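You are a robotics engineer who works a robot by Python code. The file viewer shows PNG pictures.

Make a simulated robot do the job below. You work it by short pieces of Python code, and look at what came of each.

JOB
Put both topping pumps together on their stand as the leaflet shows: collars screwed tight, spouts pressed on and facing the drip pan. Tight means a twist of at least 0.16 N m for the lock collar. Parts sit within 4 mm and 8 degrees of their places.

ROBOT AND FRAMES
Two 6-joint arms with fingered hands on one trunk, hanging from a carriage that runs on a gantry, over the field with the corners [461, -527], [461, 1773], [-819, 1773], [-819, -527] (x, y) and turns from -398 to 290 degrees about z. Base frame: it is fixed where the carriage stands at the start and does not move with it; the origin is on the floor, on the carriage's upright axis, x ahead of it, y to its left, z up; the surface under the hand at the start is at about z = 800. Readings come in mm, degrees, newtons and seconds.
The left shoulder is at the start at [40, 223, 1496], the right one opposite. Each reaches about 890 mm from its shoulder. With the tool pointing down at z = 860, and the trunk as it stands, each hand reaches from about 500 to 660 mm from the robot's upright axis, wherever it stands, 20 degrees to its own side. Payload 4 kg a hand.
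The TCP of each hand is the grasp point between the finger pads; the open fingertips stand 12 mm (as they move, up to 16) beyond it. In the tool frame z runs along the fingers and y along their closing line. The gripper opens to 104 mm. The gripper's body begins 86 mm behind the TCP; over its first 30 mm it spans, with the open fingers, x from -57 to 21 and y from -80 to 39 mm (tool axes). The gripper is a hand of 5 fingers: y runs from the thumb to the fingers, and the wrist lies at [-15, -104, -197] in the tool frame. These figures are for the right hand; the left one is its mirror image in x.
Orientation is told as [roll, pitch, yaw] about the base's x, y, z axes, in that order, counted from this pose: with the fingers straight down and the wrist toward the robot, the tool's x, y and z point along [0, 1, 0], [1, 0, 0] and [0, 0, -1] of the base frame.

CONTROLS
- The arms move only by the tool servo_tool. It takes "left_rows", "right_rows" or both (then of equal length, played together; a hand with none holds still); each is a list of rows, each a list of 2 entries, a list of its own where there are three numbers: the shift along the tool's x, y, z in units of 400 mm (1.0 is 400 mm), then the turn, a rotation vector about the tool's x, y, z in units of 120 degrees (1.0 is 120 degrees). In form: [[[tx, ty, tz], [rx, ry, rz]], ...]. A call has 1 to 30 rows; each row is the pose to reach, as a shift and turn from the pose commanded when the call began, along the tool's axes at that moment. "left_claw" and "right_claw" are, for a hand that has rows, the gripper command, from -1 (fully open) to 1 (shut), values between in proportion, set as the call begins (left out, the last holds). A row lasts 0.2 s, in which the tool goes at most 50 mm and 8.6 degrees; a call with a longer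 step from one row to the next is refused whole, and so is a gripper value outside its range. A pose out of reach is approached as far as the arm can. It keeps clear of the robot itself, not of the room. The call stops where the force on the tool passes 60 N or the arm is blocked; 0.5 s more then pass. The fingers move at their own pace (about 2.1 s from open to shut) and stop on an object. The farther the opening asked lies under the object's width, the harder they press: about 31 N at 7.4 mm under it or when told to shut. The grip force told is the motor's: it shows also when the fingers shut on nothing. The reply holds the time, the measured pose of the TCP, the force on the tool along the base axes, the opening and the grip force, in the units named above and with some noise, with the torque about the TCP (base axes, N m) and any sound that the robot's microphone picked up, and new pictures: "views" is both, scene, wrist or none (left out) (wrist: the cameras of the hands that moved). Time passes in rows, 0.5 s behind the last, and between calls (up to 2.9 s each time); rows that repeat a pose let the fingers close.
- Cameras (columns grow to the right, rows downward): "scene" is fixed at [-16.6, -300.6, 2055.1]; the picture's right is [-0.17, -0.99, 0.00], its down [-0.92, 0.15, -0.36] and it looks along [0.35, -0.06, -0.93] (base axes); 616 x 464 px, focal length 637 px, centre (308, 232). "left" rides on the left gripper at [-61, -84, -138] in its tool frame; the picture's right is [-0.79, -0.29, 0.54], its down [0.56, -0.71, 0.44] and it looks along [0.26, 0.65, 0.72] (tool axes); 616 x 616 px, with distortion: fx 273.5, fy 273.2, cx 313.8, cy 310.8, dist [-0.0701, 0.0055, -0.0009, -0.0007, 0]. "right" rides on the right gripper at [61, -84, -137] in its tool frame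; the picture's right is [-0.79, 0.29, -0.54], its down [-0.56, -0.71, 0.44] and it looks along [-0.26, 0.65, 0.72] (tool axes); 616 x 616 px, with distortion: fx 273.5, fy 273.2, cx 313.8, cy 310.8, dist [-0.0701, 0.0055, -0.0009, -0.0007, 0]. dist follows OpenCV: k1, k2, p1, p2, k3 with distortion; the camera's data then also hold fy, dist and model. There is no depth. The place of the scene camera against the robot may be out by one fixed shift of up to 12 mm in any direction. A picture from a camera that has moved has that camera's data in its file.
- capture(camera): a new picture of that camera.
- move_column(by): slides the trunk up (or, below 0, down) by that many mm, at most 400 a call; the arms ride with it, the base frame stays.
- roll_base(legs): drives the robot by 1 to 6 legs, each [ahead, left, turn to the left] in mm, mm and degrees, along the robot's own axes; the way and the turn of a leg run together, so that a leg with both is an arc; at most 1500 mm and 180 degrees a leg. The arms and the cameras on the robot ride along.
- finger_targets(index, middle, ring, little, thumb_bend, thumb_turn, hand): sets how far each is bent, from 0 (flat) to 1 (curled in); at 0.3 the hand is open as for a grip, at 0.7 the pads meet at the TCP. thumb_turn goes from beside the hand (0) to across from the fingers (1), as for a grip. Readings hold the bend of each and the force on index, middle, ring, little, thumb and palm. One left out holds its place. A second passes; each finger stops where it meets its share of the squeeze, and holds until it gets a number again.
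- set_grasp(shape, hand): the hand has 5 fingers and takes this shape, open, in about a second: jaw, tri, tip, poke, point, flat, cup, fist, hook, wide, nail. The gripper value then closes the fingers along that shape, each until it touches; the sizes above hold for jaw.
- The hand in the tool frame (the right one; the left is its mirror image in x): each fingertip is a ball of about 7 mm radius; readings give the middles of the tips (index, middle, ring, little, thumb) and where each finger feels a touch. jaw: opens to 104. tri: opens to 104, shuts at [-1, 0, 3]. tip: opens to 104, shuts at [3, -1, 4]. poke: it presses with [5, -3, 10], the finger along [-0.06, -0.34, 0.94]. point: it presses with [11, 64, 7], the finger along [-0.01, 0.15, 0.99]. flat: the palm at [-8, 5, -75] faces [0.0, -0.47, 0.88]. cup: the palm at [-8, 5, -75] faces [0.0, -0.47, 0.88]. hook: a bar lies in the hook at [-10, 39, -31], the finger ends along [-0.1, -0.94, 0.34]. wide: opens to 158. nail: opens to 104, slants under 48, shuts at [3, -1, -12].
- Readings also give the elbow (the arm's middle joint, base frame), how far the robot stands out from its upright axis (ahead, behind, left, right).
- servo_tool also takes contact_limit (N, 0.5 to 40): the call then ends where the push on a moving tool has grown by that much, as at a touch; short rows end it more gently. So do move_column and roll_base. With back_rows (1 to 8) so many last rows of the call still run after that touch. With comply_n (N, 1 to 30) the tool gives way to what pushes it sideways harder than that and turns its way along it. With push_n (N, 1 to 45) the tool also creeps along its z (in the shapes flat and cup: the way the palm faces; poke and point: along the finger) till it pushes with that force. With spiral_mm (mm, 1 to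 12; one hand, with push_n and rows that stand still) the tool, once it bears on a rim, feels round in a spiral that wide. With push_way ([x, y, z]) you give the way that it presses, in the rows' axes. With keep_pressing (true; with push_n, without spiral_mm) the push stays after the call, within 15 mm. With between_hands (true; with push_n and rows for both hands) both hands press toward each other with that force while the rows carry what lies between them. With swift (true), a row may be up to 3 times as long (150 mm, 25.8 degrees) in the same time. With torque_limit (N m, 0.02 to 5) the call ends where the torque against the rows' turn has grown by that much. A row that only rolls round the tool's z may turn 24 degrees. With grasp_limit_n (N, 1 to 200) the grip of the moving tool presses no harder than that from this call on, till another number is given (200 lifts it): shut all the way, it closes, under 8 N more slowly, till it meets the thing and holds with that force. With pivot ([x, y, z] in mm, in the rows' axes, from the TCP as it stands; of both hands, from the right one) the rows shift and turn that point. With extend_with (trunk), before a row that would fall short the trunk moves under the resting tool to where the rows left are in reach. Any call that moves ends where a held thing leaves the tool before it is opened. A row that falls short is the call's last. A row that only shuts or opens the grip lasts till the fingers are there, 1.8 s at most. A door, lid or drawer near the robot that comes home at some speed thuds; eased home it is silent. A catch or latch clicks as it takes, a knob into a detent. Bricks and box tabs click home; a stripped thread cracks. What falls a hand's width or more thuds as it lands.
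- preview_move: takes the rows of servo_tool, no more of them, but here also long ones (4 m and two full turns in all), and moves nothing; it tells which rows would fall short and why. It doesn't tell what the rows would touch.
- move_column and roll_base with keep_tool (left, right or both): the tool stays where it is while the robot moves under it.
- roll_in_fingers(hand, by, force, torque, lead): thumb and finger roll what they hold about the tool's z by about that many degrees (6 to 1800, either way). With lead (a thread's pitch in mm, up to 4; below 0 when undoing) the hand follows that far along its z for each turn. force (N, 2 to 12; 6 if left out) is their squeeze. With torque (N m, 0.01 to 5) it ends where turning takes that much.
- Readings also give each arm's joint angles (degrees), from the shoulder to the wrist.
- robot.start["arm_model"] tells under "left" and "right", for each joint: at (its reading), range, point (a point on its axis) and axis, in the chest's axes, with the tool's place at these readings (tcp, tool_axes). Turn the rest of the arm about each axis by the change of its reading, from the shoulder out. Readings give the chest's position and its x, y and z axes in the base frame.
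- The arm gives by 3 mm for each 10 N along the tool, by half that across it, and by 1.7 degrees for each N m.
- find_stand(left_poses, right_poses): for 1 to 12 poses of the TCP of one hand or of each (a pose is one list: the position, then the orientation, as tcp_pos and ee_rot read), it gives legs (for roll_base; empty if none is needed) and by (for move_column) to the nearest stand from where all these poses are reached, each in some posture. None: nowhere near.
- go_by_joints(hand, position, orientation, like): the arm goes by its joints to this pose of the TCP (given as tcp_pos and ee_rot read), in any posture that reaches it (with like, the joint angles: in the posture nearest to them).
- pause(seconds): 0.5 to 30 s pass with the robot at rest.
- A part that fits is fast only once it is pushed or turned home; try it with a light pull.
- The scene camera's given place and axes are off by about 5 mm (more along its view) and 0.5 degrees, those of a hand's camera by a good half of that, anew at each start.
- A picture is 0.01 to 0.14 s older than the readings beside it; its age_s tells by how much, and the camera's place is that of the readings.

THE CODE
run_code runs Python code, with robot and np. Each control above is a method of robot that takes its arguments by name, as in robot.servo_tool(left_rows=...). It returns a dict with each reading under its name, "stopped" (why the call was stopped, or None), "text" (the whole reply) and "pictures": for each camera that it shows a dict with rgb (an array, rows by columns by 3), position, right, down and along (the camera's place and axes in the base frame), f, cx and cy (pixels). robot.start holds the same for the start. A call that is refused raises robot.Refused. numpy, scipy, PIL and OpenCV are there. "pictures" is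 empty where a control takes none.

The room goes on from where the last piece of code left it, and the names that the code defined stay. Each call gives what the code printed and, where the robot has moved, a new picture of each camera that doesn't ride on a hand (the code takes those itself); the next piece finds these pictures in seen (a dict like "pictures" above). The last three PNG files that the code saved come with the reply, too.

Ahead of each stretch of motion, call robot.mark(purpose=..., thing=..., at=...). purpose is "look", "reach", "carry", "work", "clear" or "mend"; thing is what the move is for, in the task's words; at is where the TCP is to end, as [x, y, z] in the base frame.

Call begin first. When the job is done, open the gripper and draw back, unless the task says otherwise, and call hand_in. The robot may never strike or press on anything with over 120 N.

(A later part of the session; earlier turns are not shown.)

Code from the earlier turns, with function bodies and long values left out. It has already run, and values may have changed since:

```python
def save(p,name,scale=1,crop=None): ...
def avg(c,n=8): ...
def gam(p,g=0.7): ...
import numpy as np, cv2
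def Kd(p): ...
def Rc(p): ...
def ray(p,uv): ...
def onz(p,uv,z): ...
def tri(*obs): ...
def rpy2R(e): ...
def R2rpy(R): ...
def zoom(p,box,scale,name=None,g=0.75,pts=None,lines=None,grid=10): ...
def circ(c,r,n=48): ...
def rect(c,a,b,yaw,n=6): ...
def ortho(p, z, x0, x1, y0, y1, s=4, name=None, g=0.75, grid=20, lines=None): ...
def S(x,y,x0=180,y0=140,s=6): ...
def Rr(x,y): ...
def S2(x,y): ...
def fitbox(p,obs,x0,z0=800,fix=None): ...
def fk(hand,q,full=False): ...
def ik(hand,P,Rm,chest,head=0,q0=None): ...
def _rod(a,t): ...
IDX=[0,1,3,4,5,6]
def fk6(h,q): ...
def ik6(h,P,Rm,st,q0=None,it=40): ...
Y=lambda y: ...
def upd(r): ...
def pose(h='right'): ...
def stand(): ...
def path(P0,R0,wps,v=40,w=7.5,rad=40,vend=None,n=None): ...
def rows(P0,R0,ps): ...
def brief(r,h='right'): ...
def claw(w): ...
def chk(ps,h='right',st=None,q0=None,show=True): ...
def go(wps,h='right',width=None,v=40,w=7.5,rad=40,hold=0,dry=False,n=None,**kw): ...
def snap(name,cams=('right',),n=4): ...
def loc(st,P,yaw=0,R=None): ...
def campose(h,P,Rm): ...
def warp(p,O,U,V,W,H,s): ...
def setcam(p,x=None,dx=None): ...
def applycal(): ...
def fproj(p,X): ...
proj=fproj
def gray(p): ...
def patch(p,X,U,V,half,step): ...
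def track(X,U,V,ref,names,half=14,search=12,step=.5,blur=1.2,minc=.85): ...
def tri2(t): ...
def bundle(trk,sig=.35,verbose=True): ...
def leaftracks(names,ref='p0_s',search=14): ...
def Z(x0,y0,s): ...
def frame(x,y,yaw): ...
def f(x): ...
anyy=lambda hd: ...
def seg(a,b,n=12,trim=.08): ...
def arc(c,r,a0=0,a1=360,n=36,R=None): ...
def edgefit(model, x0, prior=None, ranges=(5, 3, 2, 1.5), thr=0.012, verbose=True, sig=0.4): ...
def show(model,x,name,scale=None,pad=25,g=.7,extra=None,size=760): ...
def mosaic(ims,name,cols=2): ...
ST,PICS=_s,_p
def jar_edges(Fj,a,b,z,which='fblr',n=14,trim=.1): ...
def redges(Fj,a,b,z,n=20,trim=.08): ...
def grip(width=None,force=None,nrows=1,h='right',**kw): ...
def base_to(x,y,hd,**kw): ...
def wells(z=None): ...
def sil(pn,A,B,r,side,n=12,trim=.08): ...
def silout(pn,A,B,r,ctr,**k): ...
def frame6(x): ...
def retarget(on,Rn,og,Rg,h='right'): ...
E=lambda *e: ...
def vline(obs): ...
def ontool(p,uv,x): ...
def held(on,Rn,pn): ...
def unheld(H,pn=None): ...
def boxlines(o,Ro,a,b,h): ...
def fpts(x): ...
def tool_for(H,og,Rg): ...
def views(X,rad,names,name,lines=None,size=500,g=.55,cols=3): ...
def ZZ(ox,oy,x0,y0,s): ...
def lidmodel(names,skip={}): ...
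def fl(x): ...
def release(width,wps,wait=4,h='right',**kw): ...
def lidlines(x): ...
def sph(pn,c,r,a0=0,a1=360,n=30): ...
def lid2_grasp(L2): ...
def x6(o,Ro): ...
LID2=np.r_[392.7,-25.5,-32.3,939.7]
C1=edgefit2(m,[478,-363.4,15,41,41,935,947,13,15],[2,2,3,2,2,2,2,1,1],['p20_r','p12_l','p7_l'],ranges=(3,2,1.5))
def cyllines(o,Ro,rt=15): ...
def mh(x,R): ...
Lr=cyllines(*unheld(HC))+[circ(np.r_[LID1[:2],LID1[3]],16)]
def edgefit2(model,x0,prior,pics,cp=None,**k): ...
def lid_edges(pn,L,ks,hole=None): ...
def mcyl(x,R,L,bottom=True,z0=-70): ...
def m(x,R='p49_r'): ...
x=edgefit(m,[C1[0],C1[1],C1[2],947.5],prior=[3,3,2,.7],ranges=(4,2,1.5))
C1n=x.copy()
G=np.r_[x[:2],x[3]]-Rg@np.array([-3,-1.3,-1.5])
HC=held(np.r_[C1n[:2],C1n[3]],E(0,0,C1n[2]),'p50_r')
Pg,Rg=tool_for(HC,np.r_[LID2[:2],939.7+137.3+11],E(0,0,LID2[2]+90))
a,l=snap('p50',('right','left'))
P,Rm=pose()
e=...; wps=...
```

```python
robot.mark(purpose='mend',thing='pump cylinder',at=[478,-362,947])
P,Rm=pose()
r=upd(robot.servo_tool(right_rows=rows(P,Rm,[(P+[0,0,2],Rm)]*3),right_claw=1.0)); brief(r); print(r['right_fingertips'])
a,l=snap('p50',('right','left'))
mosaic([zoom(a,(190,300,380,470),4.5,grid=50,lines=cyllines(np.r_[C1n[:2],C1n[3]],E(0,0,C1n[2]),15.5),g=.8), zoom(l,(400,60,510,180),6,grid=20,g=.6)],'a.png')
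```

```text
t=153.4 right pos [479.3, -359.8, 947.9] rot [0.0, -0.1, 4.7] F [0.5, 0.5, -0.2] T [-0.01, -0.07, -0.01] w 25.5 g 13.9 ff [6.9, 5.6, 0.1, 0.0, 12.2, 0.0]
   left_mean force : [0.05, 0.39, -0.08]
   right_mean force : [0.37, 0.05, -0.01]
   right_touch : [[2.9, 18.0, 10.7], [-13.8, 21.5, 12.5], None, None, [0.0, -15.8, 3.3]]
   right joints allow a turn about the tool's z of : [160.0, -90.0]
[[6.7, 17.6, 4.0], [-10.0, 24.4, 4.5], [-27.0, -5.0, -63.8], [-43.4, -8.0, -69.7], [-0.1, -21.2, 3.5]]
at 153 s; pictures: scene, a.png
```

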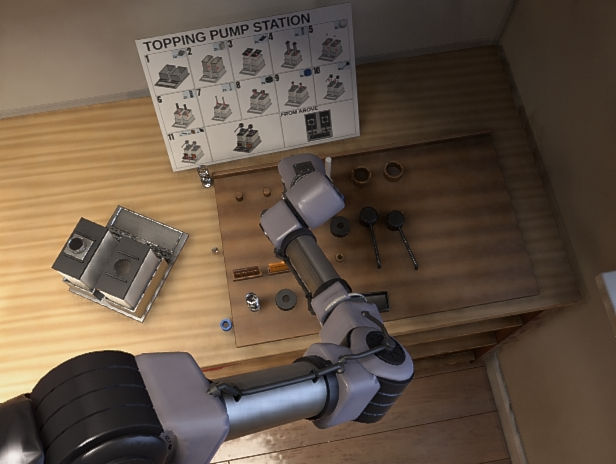

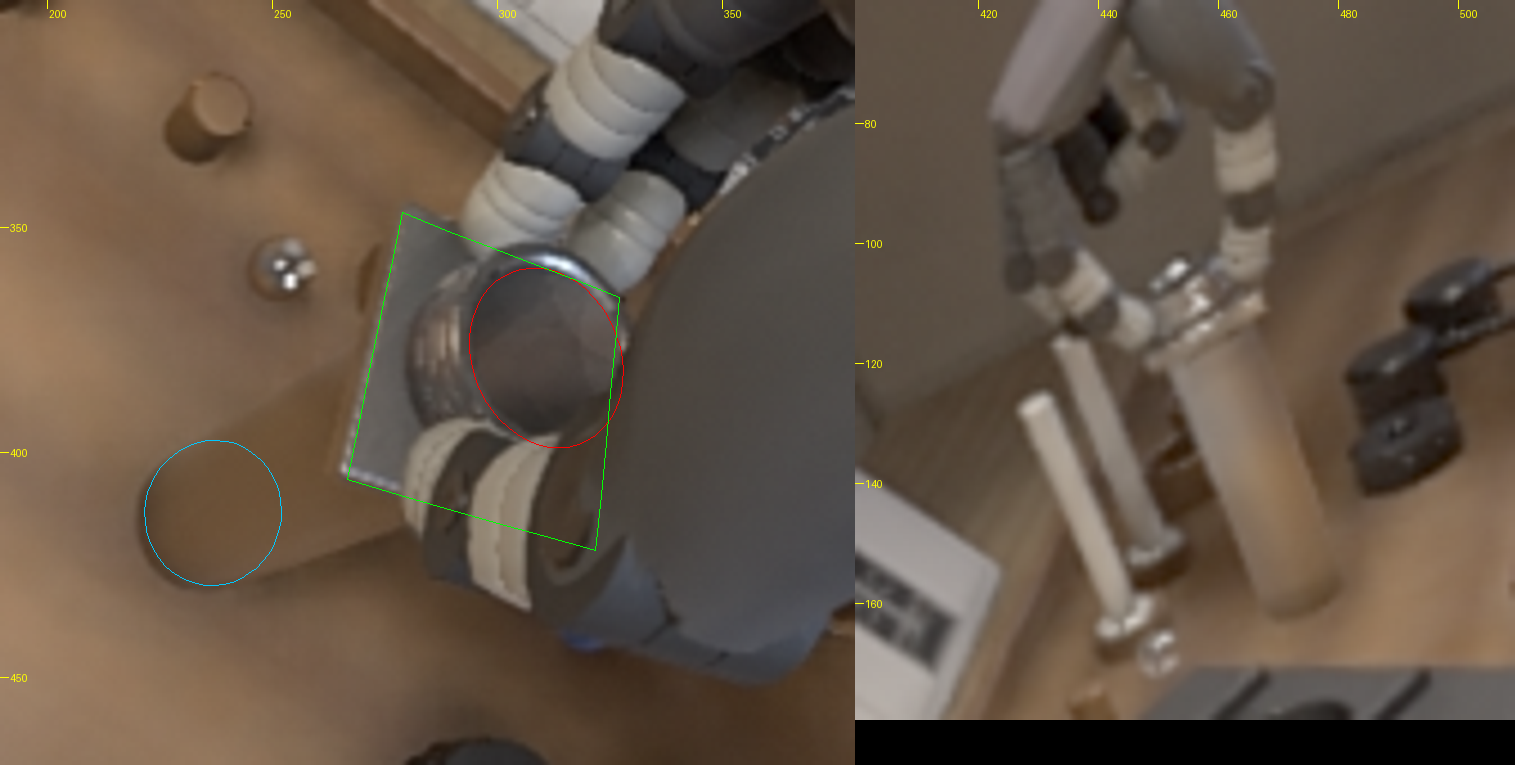

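```python
P,Rm=pose()
r=upd(robot.servo_tool(right_rows=rows(P,Rm,[(P+[0,0,-1.7],Rm)]*4+[(P+[0,0,0.5],Rm)]),right_claw=claw(42))); brief(r)
a=snap('p50')
def m(x,R='p50_r'):
    Fc=frame(*x[:3]); zt=x[3]; T=redges(Fc,40.3,40.3,zt-14.3,n=12)
    return [(R,arc(Fc(0,0,zt),12.6,-30,190),0),(R,T['l'],0),(R,T['f'][:4],0),(R,T['b'][:3],0)]+[(R,sil(R,Fc(0,0,zt-130),Fc(0,0,zt-75),15.5,s),0) for s in (1,-1)]
x=edgefit(m,C1n,prior=[3,3,3,.7],ranges=(4,2,1.5)); show(m,x,'a.png',g=.7,size=700)
P,Rm=pose(); print(Rm.T@(np.r_[x[:2],x[3]]-P))
```

```text
t=154.9 right pos [477.4, -360.9, 948.1] rot [-0.1, 0.1, 4.8] F [0.7, 0.8, -0.8] T [0.02, -0.01, -0.01] w 42.9 g 0.0 ff [0.0, 0.0, 0.0, 0.0, 0.0, 0.0]
   right joints allow a turn about the tool's z of : [160.0, -90.0]
fit [ 476.69 -363.7    15.27  947.59] sd [0.2  0.12 0.35 0.38] n 72 med 0.14 inl 0.89
[-2.7 -0.9  0.5]
at 155 s; pictures: scene, a.png
```

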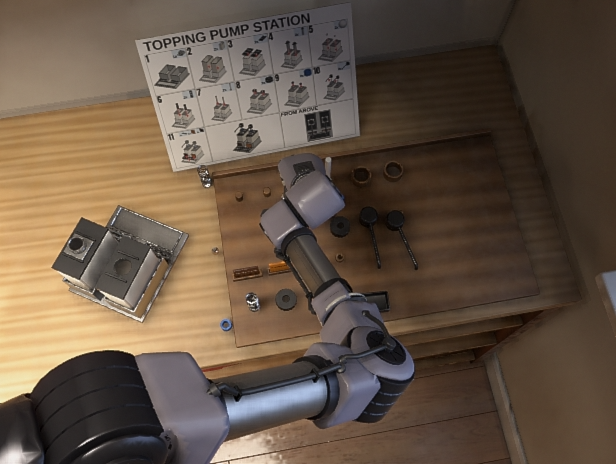

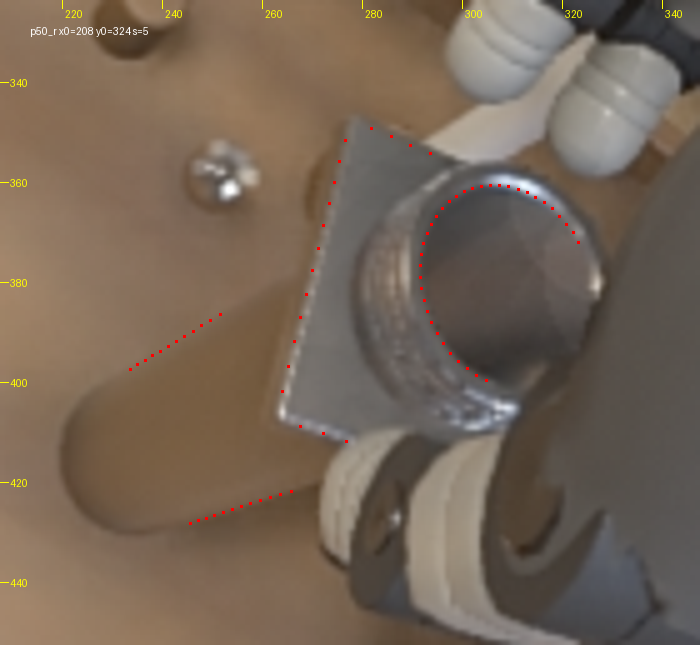

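```python
C1n=x.copy(); HC=held(np.r_[C1n[:2],C1n[3]],E(0,0,C1n[2]),'p50_r')
r=grip(force=20,nrows=2); print(r['right_fingertips'])
t_=r['right_touch']
if all(t_[i] is not None and t_[i][2]<7 for i in (0,1,4)):
    robot.mark(purpose='carry',thing='pump cylinder',at=[391,-23,959])
    P,Rm=pose(); Pg,Rg=tool_for(HC,np.r_[LID2[:2],939.7+137.3+10],E(0,0,LID2[2]+90)); print(Pg,R2rpy(Rg))
    wps=[(P+[0,0,40],None),(P+[0,90,85],Y(12)),(P+[-30,190,150],Y(30)),(Pg+[0,-15,12],E(0,0,-2)@Rg),(Pg,Rg)]
    e,mar,_=chk(path(P,Rm,wps,v=30)); assert e<1
    r=go(wps,v=30)
    a,l=snap('p51',('right','left'))
    Lr=cyllines(*unheld(HC),15.5)+[circ(np.r_[LID2[:2],LID2[3]],16.3)]
    mosaic([zoom(a,(150,320,350,500),4.5,grid=50,lines=Lr,g=.9), zoom(l,(380,50,540,230),4.5,grid=20,lines=Lr,g=.8)],'a.png')
```

```text
t=156.2 right pos [477.5, -361.0, 948.2] rot [-0.1, 0.0, 4.8] F [-0.4, -0.3, 0.9] T [0.02, -0.02, 0.0] w 25.0 g 11.5 ff [3.5, 0.3, 0.1, 0.1, 3.2, 0.0]
   left_mean force : [-0.08, -0.18, 0.09]
   right_mean force : [-0.06, 0.12, 0.21]
   right_touch : [[3.5, 14.9, 11.1], [-9.2, 10.9, 2.5], None, None, [-1.2, -18.1, 3.3]]
   right joints allow a turn about the tool's z of : [160.0, -90.0]
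[[7.0, 14.5, 5.3], [-9.4, 17.6, 3.1], [-26.1, -6.9, -55.7], [-42.3, -8.8, -61.9], [0.0, -24.0, 2.7]]
at 156 s; pictures: scene
```

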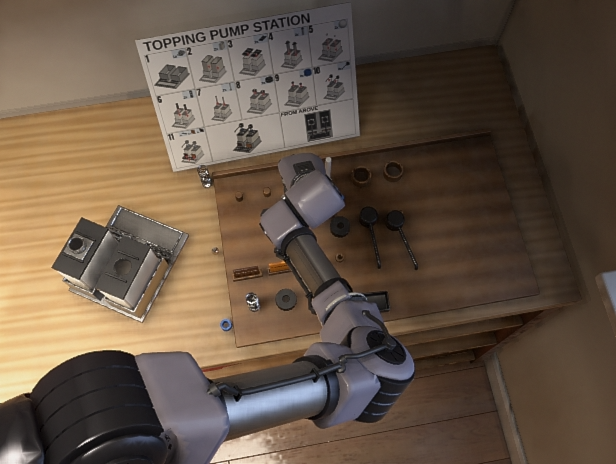

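```python
robot.mark(purpose='carry',thing='pump cylinder',at=[391,-23,959])
P,Rm=pose()
r=go([(P+[0,0,22],None),(P+[0,25,50],Y(7))],v=14,rad=15); print(r['right_fingertips'])
a,l=snap('p51',('right','left'))
Lr=cyllines(*unheld(HC),15.5)
mosaic([zoom(a,(190,300,380,470),4.5,grid=50,lines=Lr,g=.8), zoom(l,(390,30,510,180),5,grid=20,g=.6,lines=Lr)],'a.png')
```

```text
t=157.8 right pos [476.9, -334.9, 998.1] rot [0.2, -0.3, 6.7] F [-0.1, 0.7, -1.3] T [-0.04, -0.01, 0.02] w 18.9 g 20.1 ff [12.8, 8.3, 0.0, 0.0, 17.2, 0.0]
   right_touch : [[6.1, 12.4, 6.5], [-9.5, 12.9, 2.3], None, None, [-1.0, -15.4, 2.9]]
   right joints allow a turn about the tool's z of : [140.0, -150.0]
[[7.7, 14.4, 4.1], [-10.0, 16.6, 3.0], [-27.7, -5.1, -64.4], [-42.7, -7.0, -69.7], [-0.3, -20.9, 1.9]]
at 158 s; pictures: scene, a.png
```

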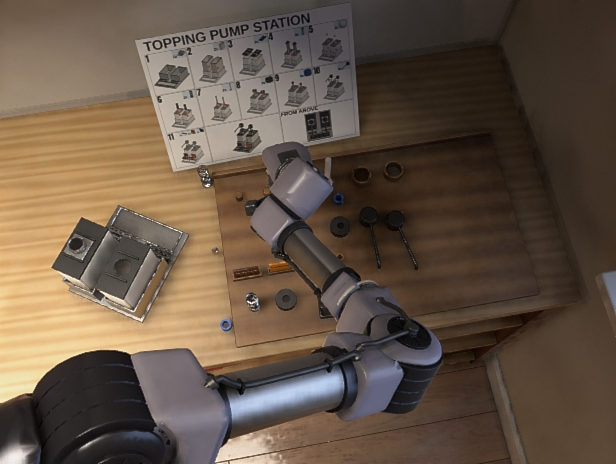

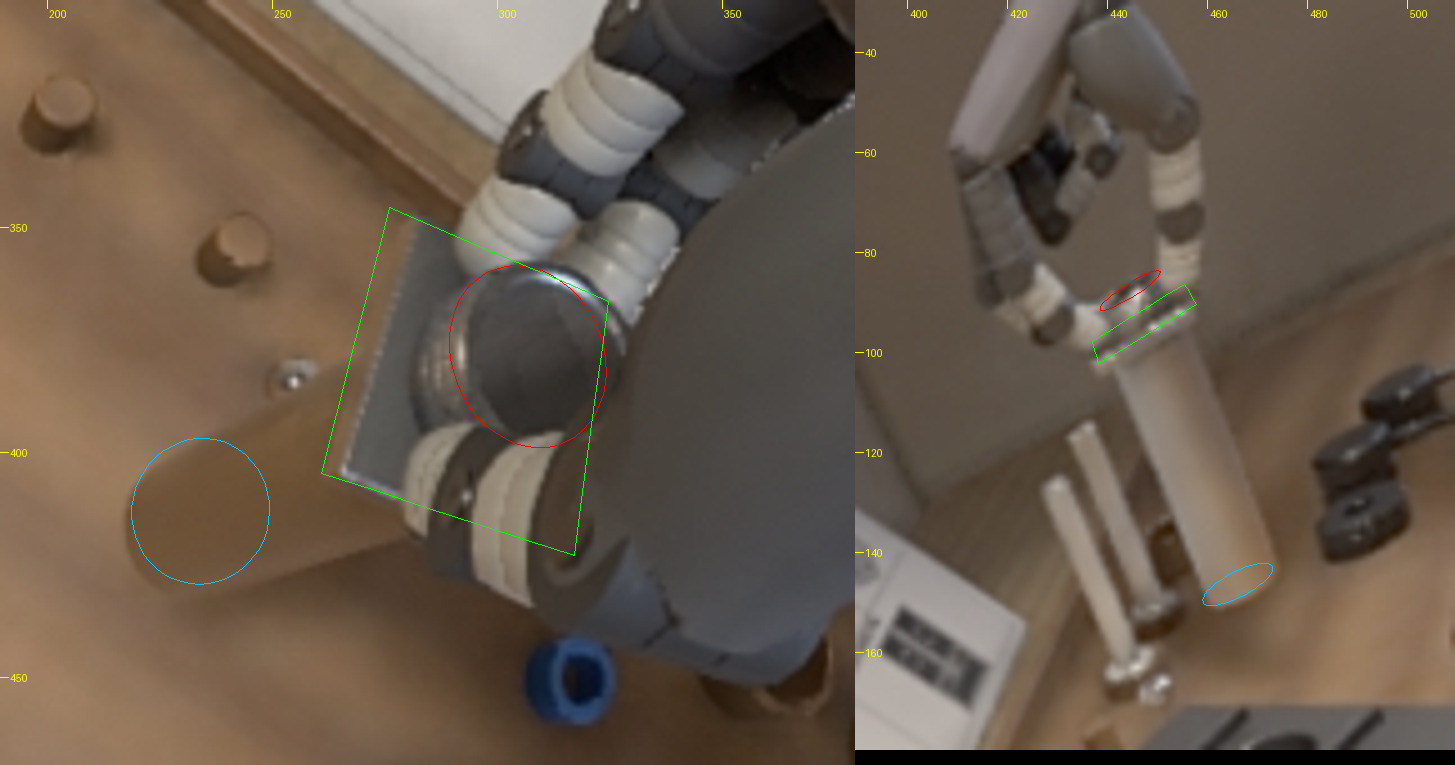

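```python
def mh(x,R='p51_r',L='p51_l'):
    Fc=frame6(x[:6]); Rl=E(*x[3:6]); T=redges(Fc,40.3,40.3,-14.3,n=12)
    return [(R,arc(x[:3],12.6,0,170,n=20,R=Rl),0),(R,T['l'],0),(R,T['b'][:3],0)]+[(R,sil(R,Fc(0,0,-70),Fc(0,0,-134),15.5,s),0) for s in (1,-1)]+[(R,arc(Fc(0,0,-137.3),15.5,90,200,n=14,R=Rl),0)]+[(L,sil(L,Fc(0,0,-30),Fc(0,0,-132),15.5,s,n=20),0) for s in (1,-1)]
o,Ro=unheld(HC); P,Rm=pose()
x=edgefit2(mh,x6(o+Rm@[-2.5,0,0],E(1,1,0)@Ro),[3,3,.7,3,3,3],['p51_r','p51_l'],ranges=(4,3,2,1.5)); show(mh,x,'b.png',g=.7,size=600)
def held_cam(on,Rn,pn):
    # pose in the tool frame, through the camera as it was adjusted in the fit
    p=PICS[pn]; c1,M1=p['position'].copy(),Rc(p).copy(); dx=p.get('dx',np.zeros(6)); setcam(p,dx=np.zeros(6)); c0,M0=p['position'].copy(),Rc(p).copy(); setcam(p)
    D=M0.T@M1; return held(c0+D@(np.array(on)-c1),D@Rn,pn)
HC=held_cam(x[:3],E(*x[3:6]),'p51_r'); print(HC[0])
Pg,Rg=tool_for(HC,np.r_[LID2[:2],939.7+137.3+8],E(0,0,LID2[2]+90)); print(Pg,R2rpy(Rg))
wps=[(P+[0,70,45],Y(12)),(P+[-30,165,100],Y(30)),(Pg+[0,-15,14],E(0,0,-2)@Rg),(Pg+[0,0,6],Rg),(Pg,Rg)]
e,mar,_=chk(path(P,Rm,wps,v=30)); assert e<1
r=go(wps,v=30)
a,l=snap('p52',('right','left'))
Lr=cyllines(*unheld(HC),15.5)+[circ(np.r_[LID2[:2],LID2[3]],16.3)]
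mosaic([zoom(a,(150,320,350,500),4.5,grid=50,lines=Lr,g=.9), zoom(l,(380,50,540,230),4.5,grid=20,lines=Lr,g=.8)],'a.png')
```

```text
fit [ 477.64 -338.63  997.7     1.39    1.17   21.19] 
  cams [-0.53  0.1  -0.07 -0.19  0.06 -0.21  0.06 -0.2   0.18 -0.03 -0.06  0.13]
[-4.7  0.2  0.1]
[ 389.3  -22.2 1085. ] [-0.6 -1.9 43.2]
chk right rows 14 err 0.0 margin (11, 11) qend [ -8.5   1.6 130.7  15.2 -85.4 -19.1] elbow ymin -422.0 xmax 90.0 zmin 1152.0
t=161.1 right pos [389.8, -23.9, 1084.1] rot [-0.6, -1.7, 43.6] F [1.0, 0.7, -1.6] T [0.0, 0.02, 0.0] w 18.7 g 20.1 ff [9.0, 9.6, 0.0, 0.0, 17.4, 0.0]
   right_touch : [[2.7, 10.1, 4.2], [-9.2, 12.7, 3.5], None, None, [-0.5, -15.2, 3.9]]
   right joints allow a turn about the tool's z of : [20.0, -70.0]
at 161 s; pictures: scene, b.png, a.png
```

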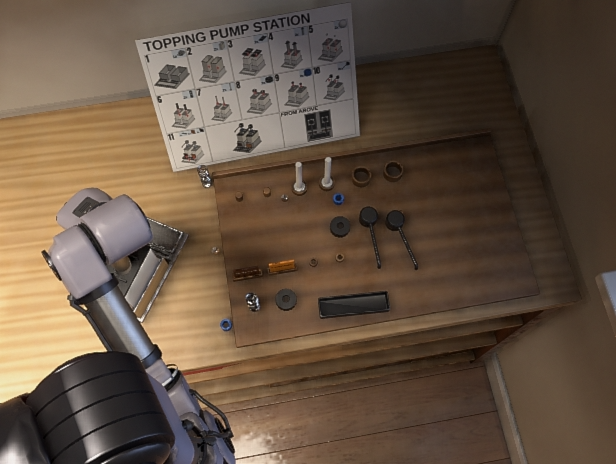

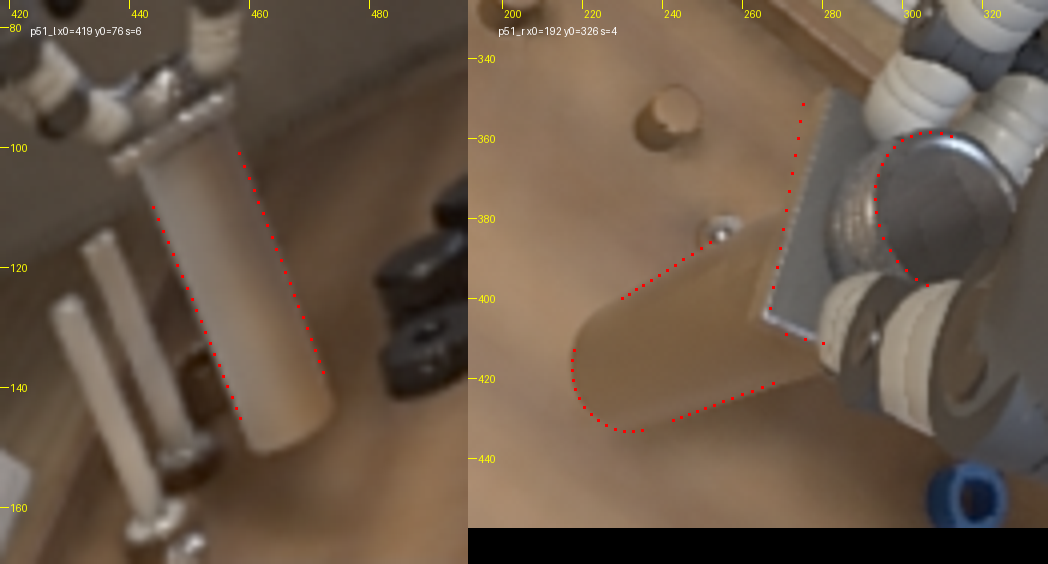

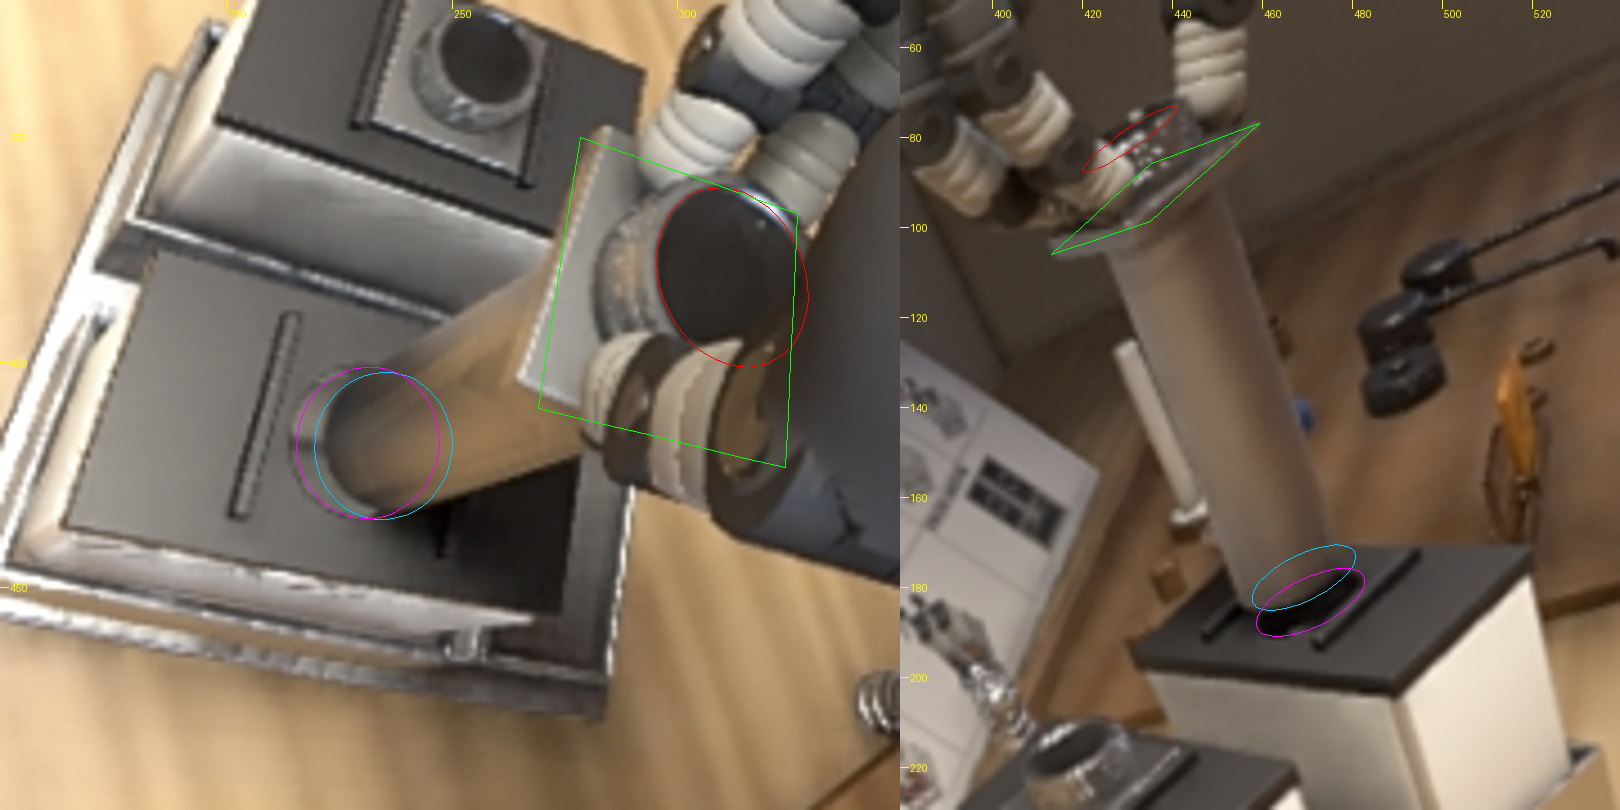

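```python
def m(x,R='p52_r',L='p52_l'):
    Fc=frame6(x[:6]); Rl=E(*x[3:6]); T=redges(Fc,40.3,40.3,-14.3,n=12); rt=15.6; Lc=137.3; Bq=np.r_[x[6:9],939.7]
    o=[(R,arc(x[:3],12.6,-20,150,n=20,R=Rl),0),(R,T['l'],0),(R,T['b'][:4],0)]+[(R,sil(R,Fc(0,0,-70),Fc(0,0,-132),rt,s),0) for s in (1,-1)]+[(R,arc(Fc(0,0,-Lc),rt,70,190,n=14,R=Rl),0)]
    o+=[(L,sil(L,Fc(0,0,-30),Fc(0,0,-132),rt,s,n=20),0) for s in (1,-1)]+[(L,arc(Fc(0,0,-Lc),rt,-30,100,n=14,R=Rl),0)]
    o+=lid_edges(R,Bq,'R f:5:14 l:7:11')+[(R,arc(np.r_[x[6:8],939.7],16.4,100,260,n=24),0)]+lid_edges(L,Bq,'L B f:0:8 r:7:14')
    return o
x0=np.r_[393.5,-25,1084.3,0,0,50,LID2[:3]]; x0[3:5]=[0.3,-1.0]
x=edgefit2(m,x0,[3,3,1,2,2,3,.7,.7,.4],['p52_r','p52_l'],ranges=(3,2,1.5,1)); show(m,x,'a.png',g=.8,size=900)
bot=frame6(x[:6])(0,0,-137.3); print('bottom',bot,'off',bot[:2]-x[6:8])
```

```text
fit [ 392.3   -28.33 1086.18   -1.35   -1.13   48.46  392.67  -25.39  -31.95] 
  cams [-0.65  0.67  1.34  0.09 -0.4   0.21  0.04  0.07 -0.06 -0.13  0.02 -0.01]
bottom [396.5 -28.5 948.9] off [ 3.8 -3.1]
at 161 s; pictures: a.png
```

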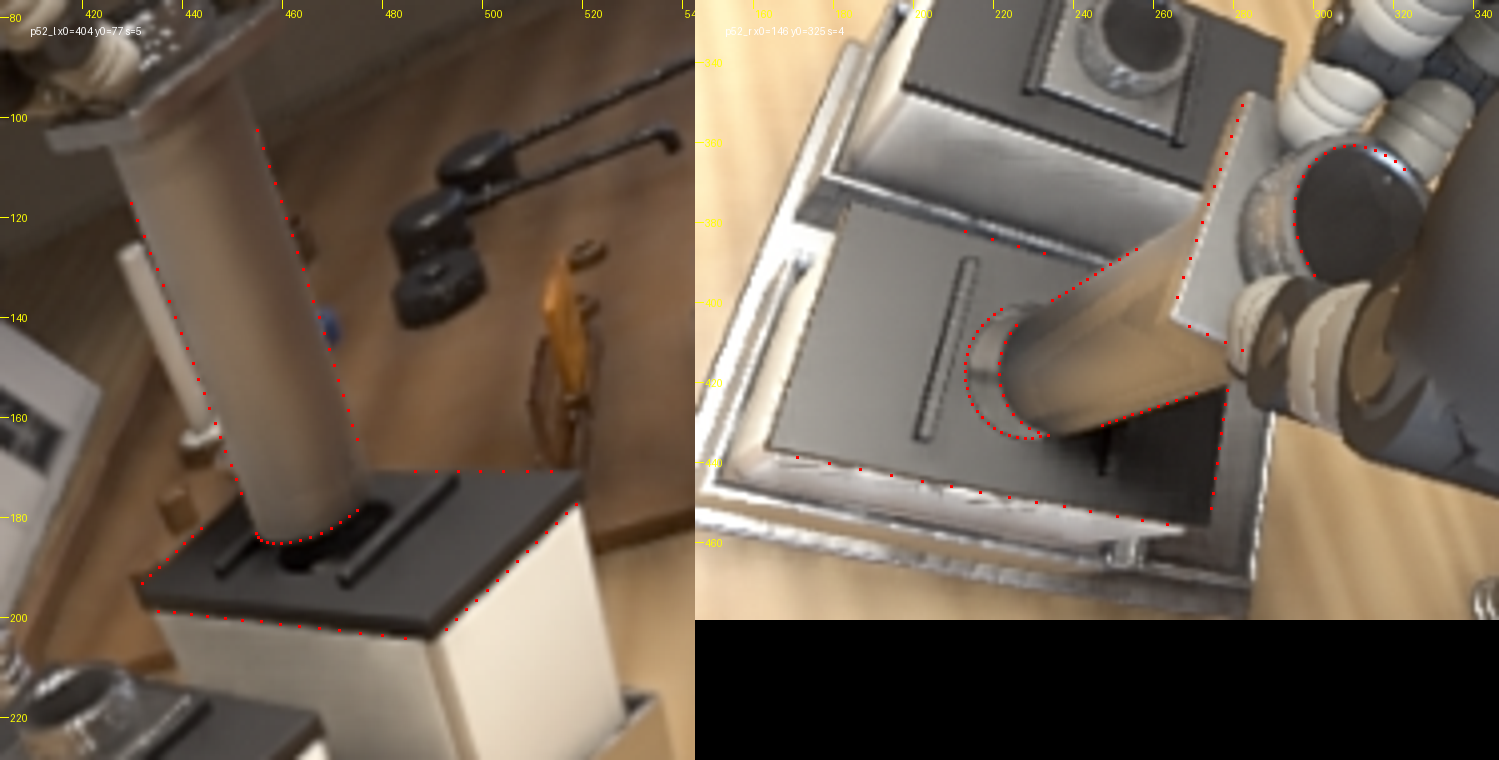

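```python
Pg,Rg=retarget(bot,E(*x[3:6]),np.r_[x[6:8],939.7+3.2],E(0,0,x[8]+90)); print(Pg,R2rpy(Rg))
r=go([(Pg+[0,0,2.5],Rg),(Pg,Rg)],n=4,rad=2)
a,l=snap('p53',('right','left'))
m_=m; m=lambda x:m_(x,'p53_r','p53_l')
x0=np.r_[x[6:8],1080.2,0,0,58,x[6:9]]
x=edgefit2(m,x0,[2,2,.7,1,1,2,.7,.7,.4],['p53_r','p53_l'],ranges=(2,1.5,1,1))
bot=frame6(x[:6])(0,0,-137.3); print('bottom',bot,'off',bot[:2]-x[6:8]); XG=x.copy()
def ml(y,R='p53_r'):
    zb=bot[2]; return [(R,arc(np.r_[y[:2],939.7],y[4],90,260,n=30),0),(R,arc(np.r_[y[2:4],zb],y[5],130,250,n=24),0)]+[(R,sil(R,np.r_[y[2:4],zb+3],np.r_[y[2:4],zb+30],y[5],s),0) for s in (1,-1)]
y=edgefit(ml,np.r_[x[6:8],bot[:2],16.3,15.6],prior=[1,1,1,1,.15,.15],ranges=(1,1,.8),thr=.006); show(ml,y,'a.png',g=.7,pad=8); print(y[2:4]-y[:2])
```

```text
[ 389.4  -21.4 1078.2] [ 0.7 -0.5 53.2]
t=162.3 right pos [389.6, -22.4, 1078.6] rot [0.7, -0.5, 53.0] F [0.5, -0.1, -1.3] T [0.02, 0.01, -0.01] w 18.7 g 20.1 ff [8.9, 9.7, 0.1, 0.1, 17.3, 0.0]
   right_touch : [[2.2, 10.6, 4.0], [-9.6, 12.5, 2.9], None, None, [-0.9, -16.1, 3.1]]
   right joints allow a turn about the tool's z of : [30.0, -60.0]
fit [ 392.83  -26.16 1079.47    0.68    0.12   58.08  392.45  -25.88  -31.99] 
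  cams [-0.26 -0.14  2.36  0.13  0.27 -0.02  0.27  0.1  -0.26 -0.11  0.03 -0.2 ]
bottom [391.3 -25.5 942.2] off [-1.2  0.3]
fit [392.55 -25.57 391.33 -25.7   16.27  15.66] sd [0.19 0.18 0.15 0.08 0.14 0.08] n 66 med 0.20 inl 1.00
[-1.2 -0.1]
at 162 s; pictures: scene, a.png
```

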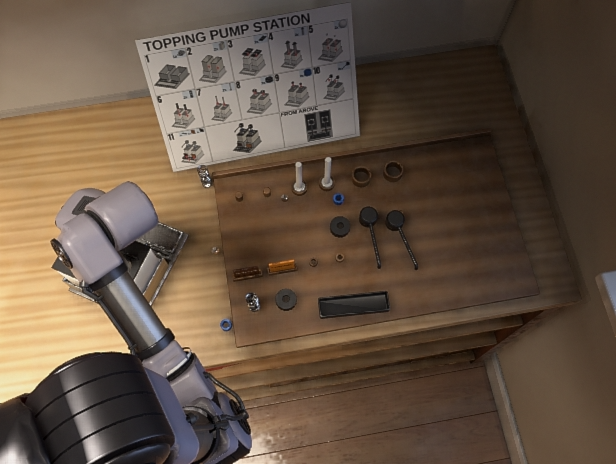

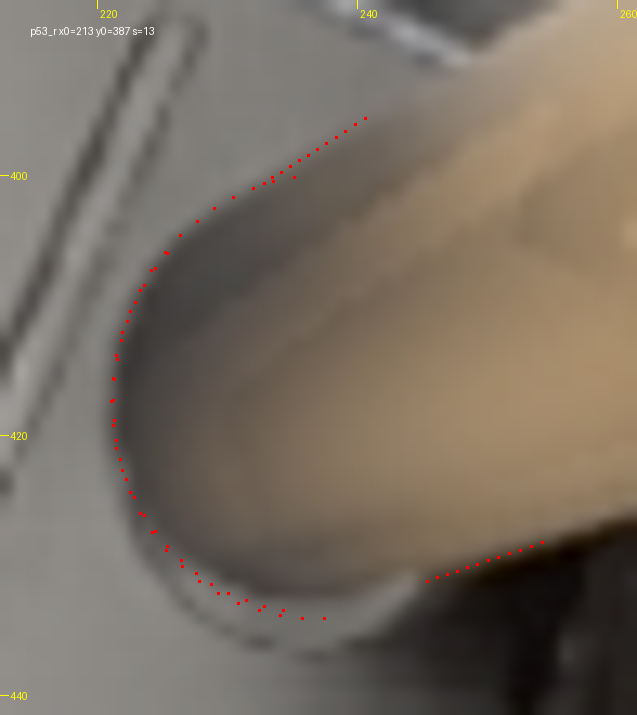

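```python
def m(x,R='p53_r',L='p53_l'):
    Fc=frame6(x[:6]); Rl=E(*x[3:6]); T=redges(Fc,40.3,40.3,-14.3,n=12); rt=15.6; Lc=137.3; Bq=np.r_[x[6:9],939.7]
    o=[(R,arc(x[:3],12.6,-20,150,n=20,R=Rl),0),(R,T['l'],0),(R,T['b'][:4],0)]+[(R,sil(R,Fc(0,0,-70),Fc(0,0,-132),rt,s),0) for s in (1,-1)]+[(R,arc(Fc(0,0,-Lc),rt,70,190,n=14,R=Rl),0)]
    o+=[(L,sil(L,Fc(0,0,-30),Fc(0,0,-132),rt,s,n=20),0) for s in (1,-1)]+[(L,arc(Fc(0,0,-Lc),rt,-30,100,n=14,R=Rl),0)]
    o+=lid_edges(R,Bq,'R f:5:14 l:7:11')+[(R,arc(np.r_[x[6:8],939.7],16.4,200,280,n=14),0)]+lid_edges(L,Bq,'L B f:0:8 r:7:14')
    return o
p=PICS['p53_r']; p['dx']=np.zeros(6); setcam(p)
zoom(p,(150,330,330,490),7,'b.png',lines=[rect(np.r_[LID2[:2],939.7],110,58,LID2[2]),circ(np.r_[LID2[:2],939.7],16.3)],g=.9)
h0=onz(p,np.array([237.2,419.6]),939.7); t0=onz(p,np.array([236.7,415.9]),942.5); print(h0,t0,t0-h0)
def ml(y,R='p53_r'):
    zb=942.5; return [(R,arc(np.r_[y[:2],939.7],y[4],190,290,n=20),0),(R,arc(np.r_[y[2:4],zb],y[5],130,250,n=24),0)]+[(R,sil(R,np.r_[y[2:4],zb+3],np.r_[y[2:4],zb+30],y[5],s),0) for s in (1,-1)]
y=edgefit(ml,np.r_[h0[:2],t0[:2],16.3,15.6],prior=[1,1,1,1,.15,.15],ranges=(1,1,.8),thr=.006); show(ml,y,'a.png',g=.7,pad=8); print(y[2:4]-y[:2])
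```

```text
[392.6 -28.7 939.7] [391.7 -25.4 942.5] [-0.9  3.3  2.8]
fit [393.07 -29.18 392.12 -26.2   16.29  15.72] sd [0.25 0.27 0.16 0.08 0.15 0.08] n 57 med 0.18 inl 0.98
[-1.  3.]
at 162 s; pictures: b.png, a.png
```

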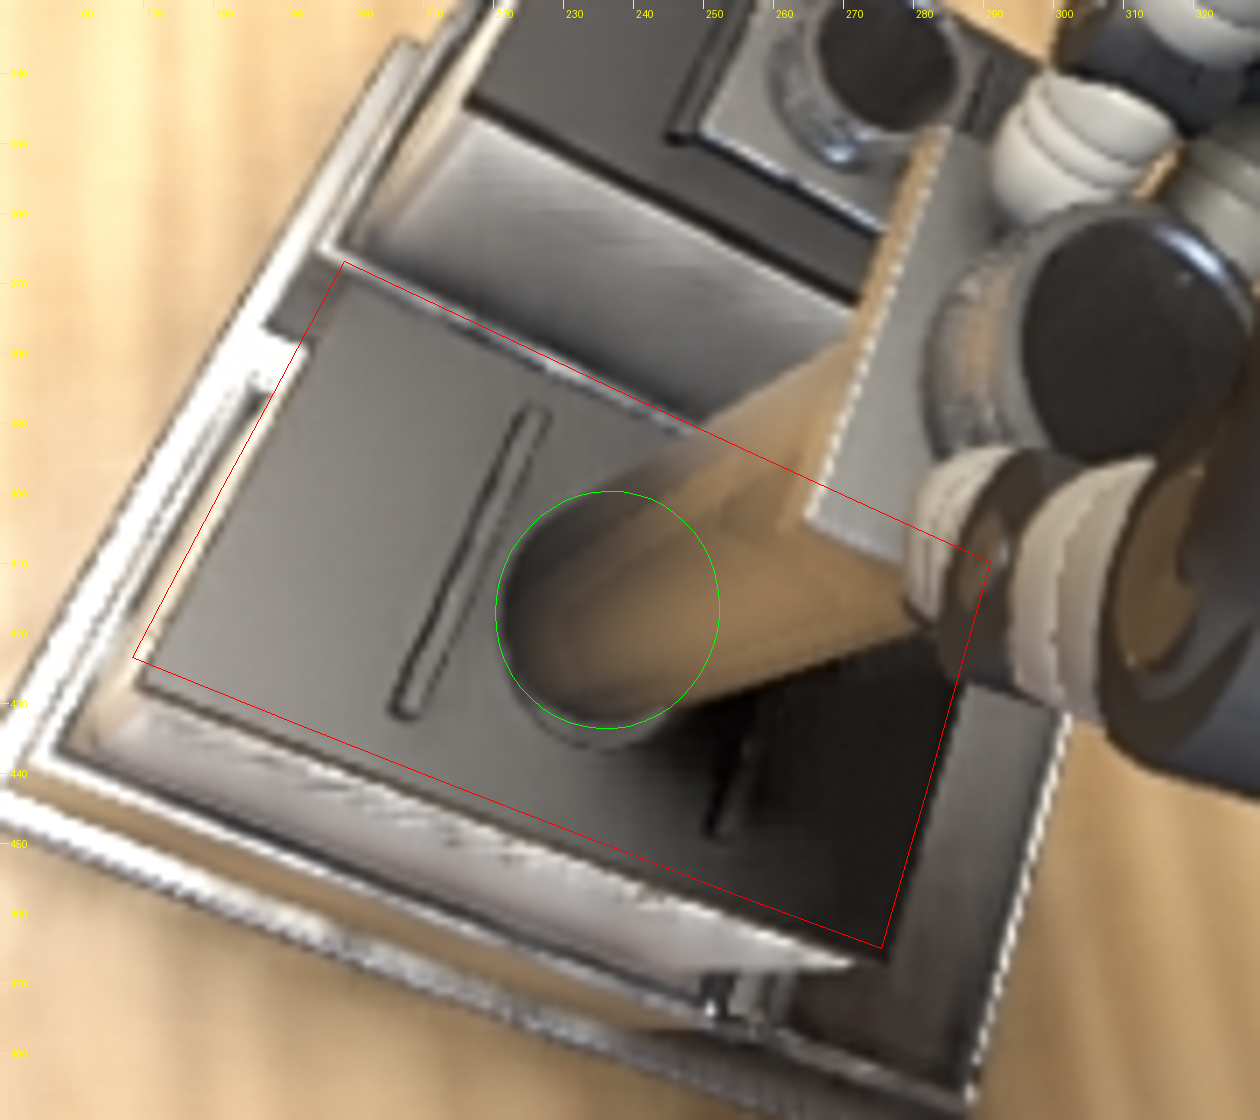

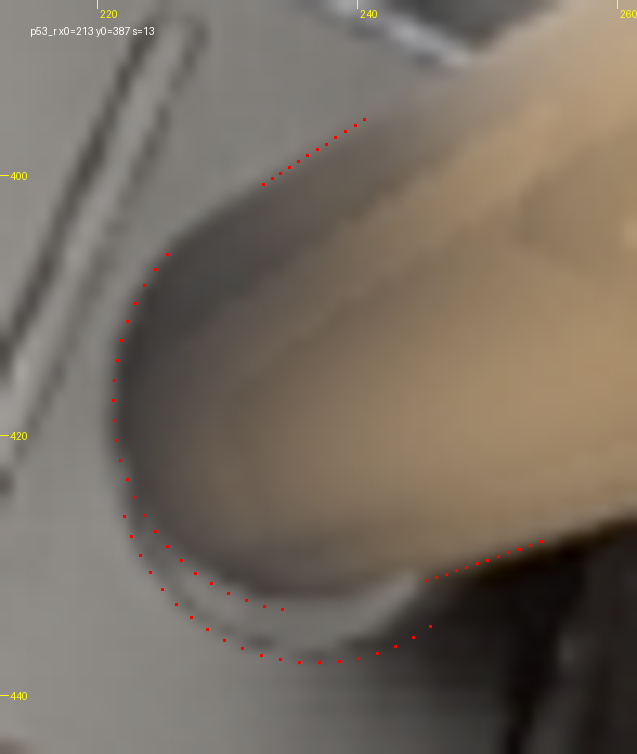

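```python
def tube_off(R,L0,zb,t_uv=(236.9,416.2),name='a.png'):
    p=PICS[R]; p['dx']=np.zeros(6); setcam(p)
    mL=lambda x: lid_edges(R,np.r_[x,939.7],'R f:5:14 b')
    x=edgefit(mL,L0,prior=[4,4,.7],ranges=(5,3,2,1.5),verbose=False)
    t0=onz(p,np.array(t_uv),zb)
    def ml(y): return [(R,arc(np.r_[y[:2],939.7],16.3,120,280,n=30),0),(R,arc(np.r_[y[2:4],zb],15.65,130,250,n=24),0)]+[(R,sil(R,np.r_[y[2:4],zb+3],np.r_[y[2:4],zb+30],15.65,s),0) for s in (1,-1)]
    y=edgefit(ml,np.r_[x[:2],t0[:2]],prior=[.7,.7,.7,.7],ranges=(1,1,.8),thr=.006,verbose=False)
    c=proj(p,np.r_[y[:2],939.7]); box=(c[0]-28,c[1]-28,c[0]+28,c[1]+28)
    mosaic([zoom(p,box,11,g=.7),zoom(p,box,11,g=.7,lines=[circ(np.r_[y[2:4],zb],15.65),circ(np.r_[y[:2],939.7],16.3)])],name)
    print('lid',x,'hole',y[:2],'tube',y[2:4],'off by hole',y[2:4]-y[:2],'by lid',y[2:4]-x[:2]); return y[2:4]-y[:2]
tube_off('p53_r',LID2[:3]+[0,-3,0],942.5)
P,Rm=pose()
r=go([(P+[1.0,-2.8,-0.3],Rm)],n=2)
snap('p54')
d=tube_off('p54_r',LID2[:3]+[0,-2,0],942.5+pose()[0][2]-1078.6)
```

```text
lid [392.8 -28.  -31.9] hole [392.7 -27.7] tube [392.  -26.2] off by hole [-0.7  1.5] by lid [-0.8  1.8]
t=163.1 right pos [390.7, -22.9, 1076.4] rot [0.8, -0.4, 52.9] F [0.3, -0.6, -0.7] T [0.0, 0.03, -0.02] w 18.7 g 20.2 ff [9.0, 9.6, 0.1, 0.1, 17.2, 0.0]
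   right_touch : [[2.9, 9.7, 3.5], [-8.7, 11.6, 2.9], None, None, [-1.2, -16.2, 2.7]]
   right joints allow a turn about the tool's z of : [30.0, -60.0]
lid [392.  -26.6 -32.1] hole [391.8 -26.9] tube [392.1 -28.5] off by hole [ 0.3 -1.6] by lid [ 0.1 -1.9]
at 163 s; pictures: scene, a.png
```

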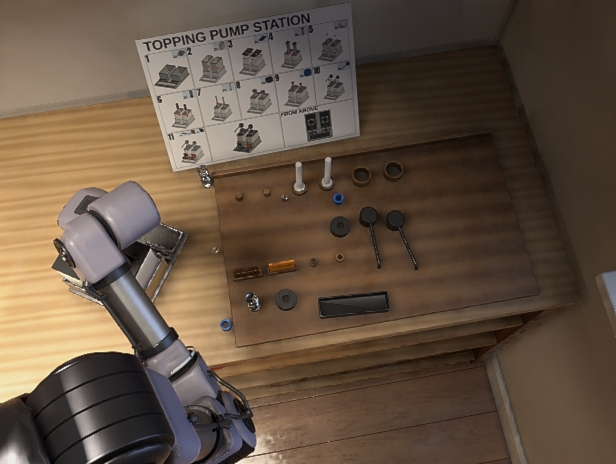

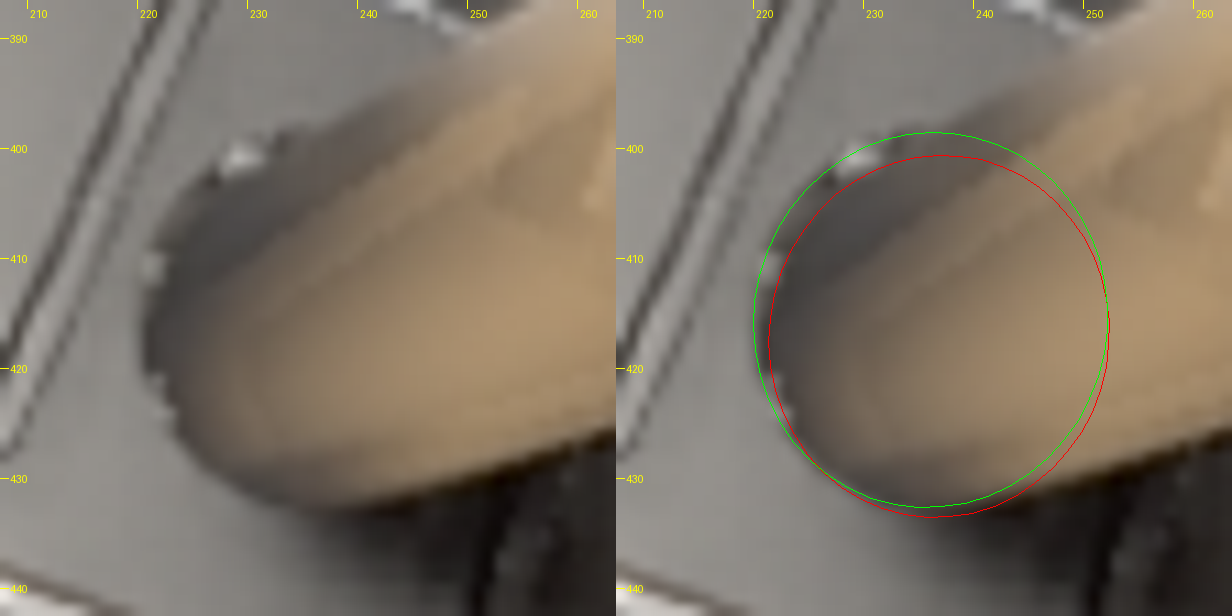

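```python
P,R=pose(); print(P,R2rpy(R))
robot.mark(purpose='carry',thing='second pump cylinder',at=[float(P[0]-.3),float(P[1]+1.5),959.])
r=go([(P+[-.3,1.5,1.2],None)],n=1)
snap('p55',('right','left'))
print(tube_off('p55_r',LID2[:3]+[0,-1,0],942.5+pose()[0][2]-1078.6))
zoom(PICS['p55_l'],(340,60,616,336),3,'b.png',grid=20)
```

```text
[ 390.7  -22.9 1076.4] [ 0.8 -0.4 52.9]
t=163.5 right pos [391.0, -21.8, 1077.3] rot [0.7, -0.5, 52.9] F [-0.5, -0.4, -1.8] T [0.0, 0.04, -0.02] w 18.7 g 19.8 ff [9.0, 9.7, 0.2, 0.0, 17.3, 0.1]
   right_touch : [[2.9, 9.7, 4.3], [-9.6, 12.5, 2.4], None, None, [-1.4, -16.1, 3.4]]
   right joints allow a turn about the tool's z of : [30.0, -60.0]
lid [392.2 -25.8 -32.1] hole [392.1 -26.2] tube [391.2 -27. ] off by hole [-1.  -0.8] by lid [-1.  -1.2]
[-1.  -0.8]
at 164 s; pictures: scene, a.png, b.png
```

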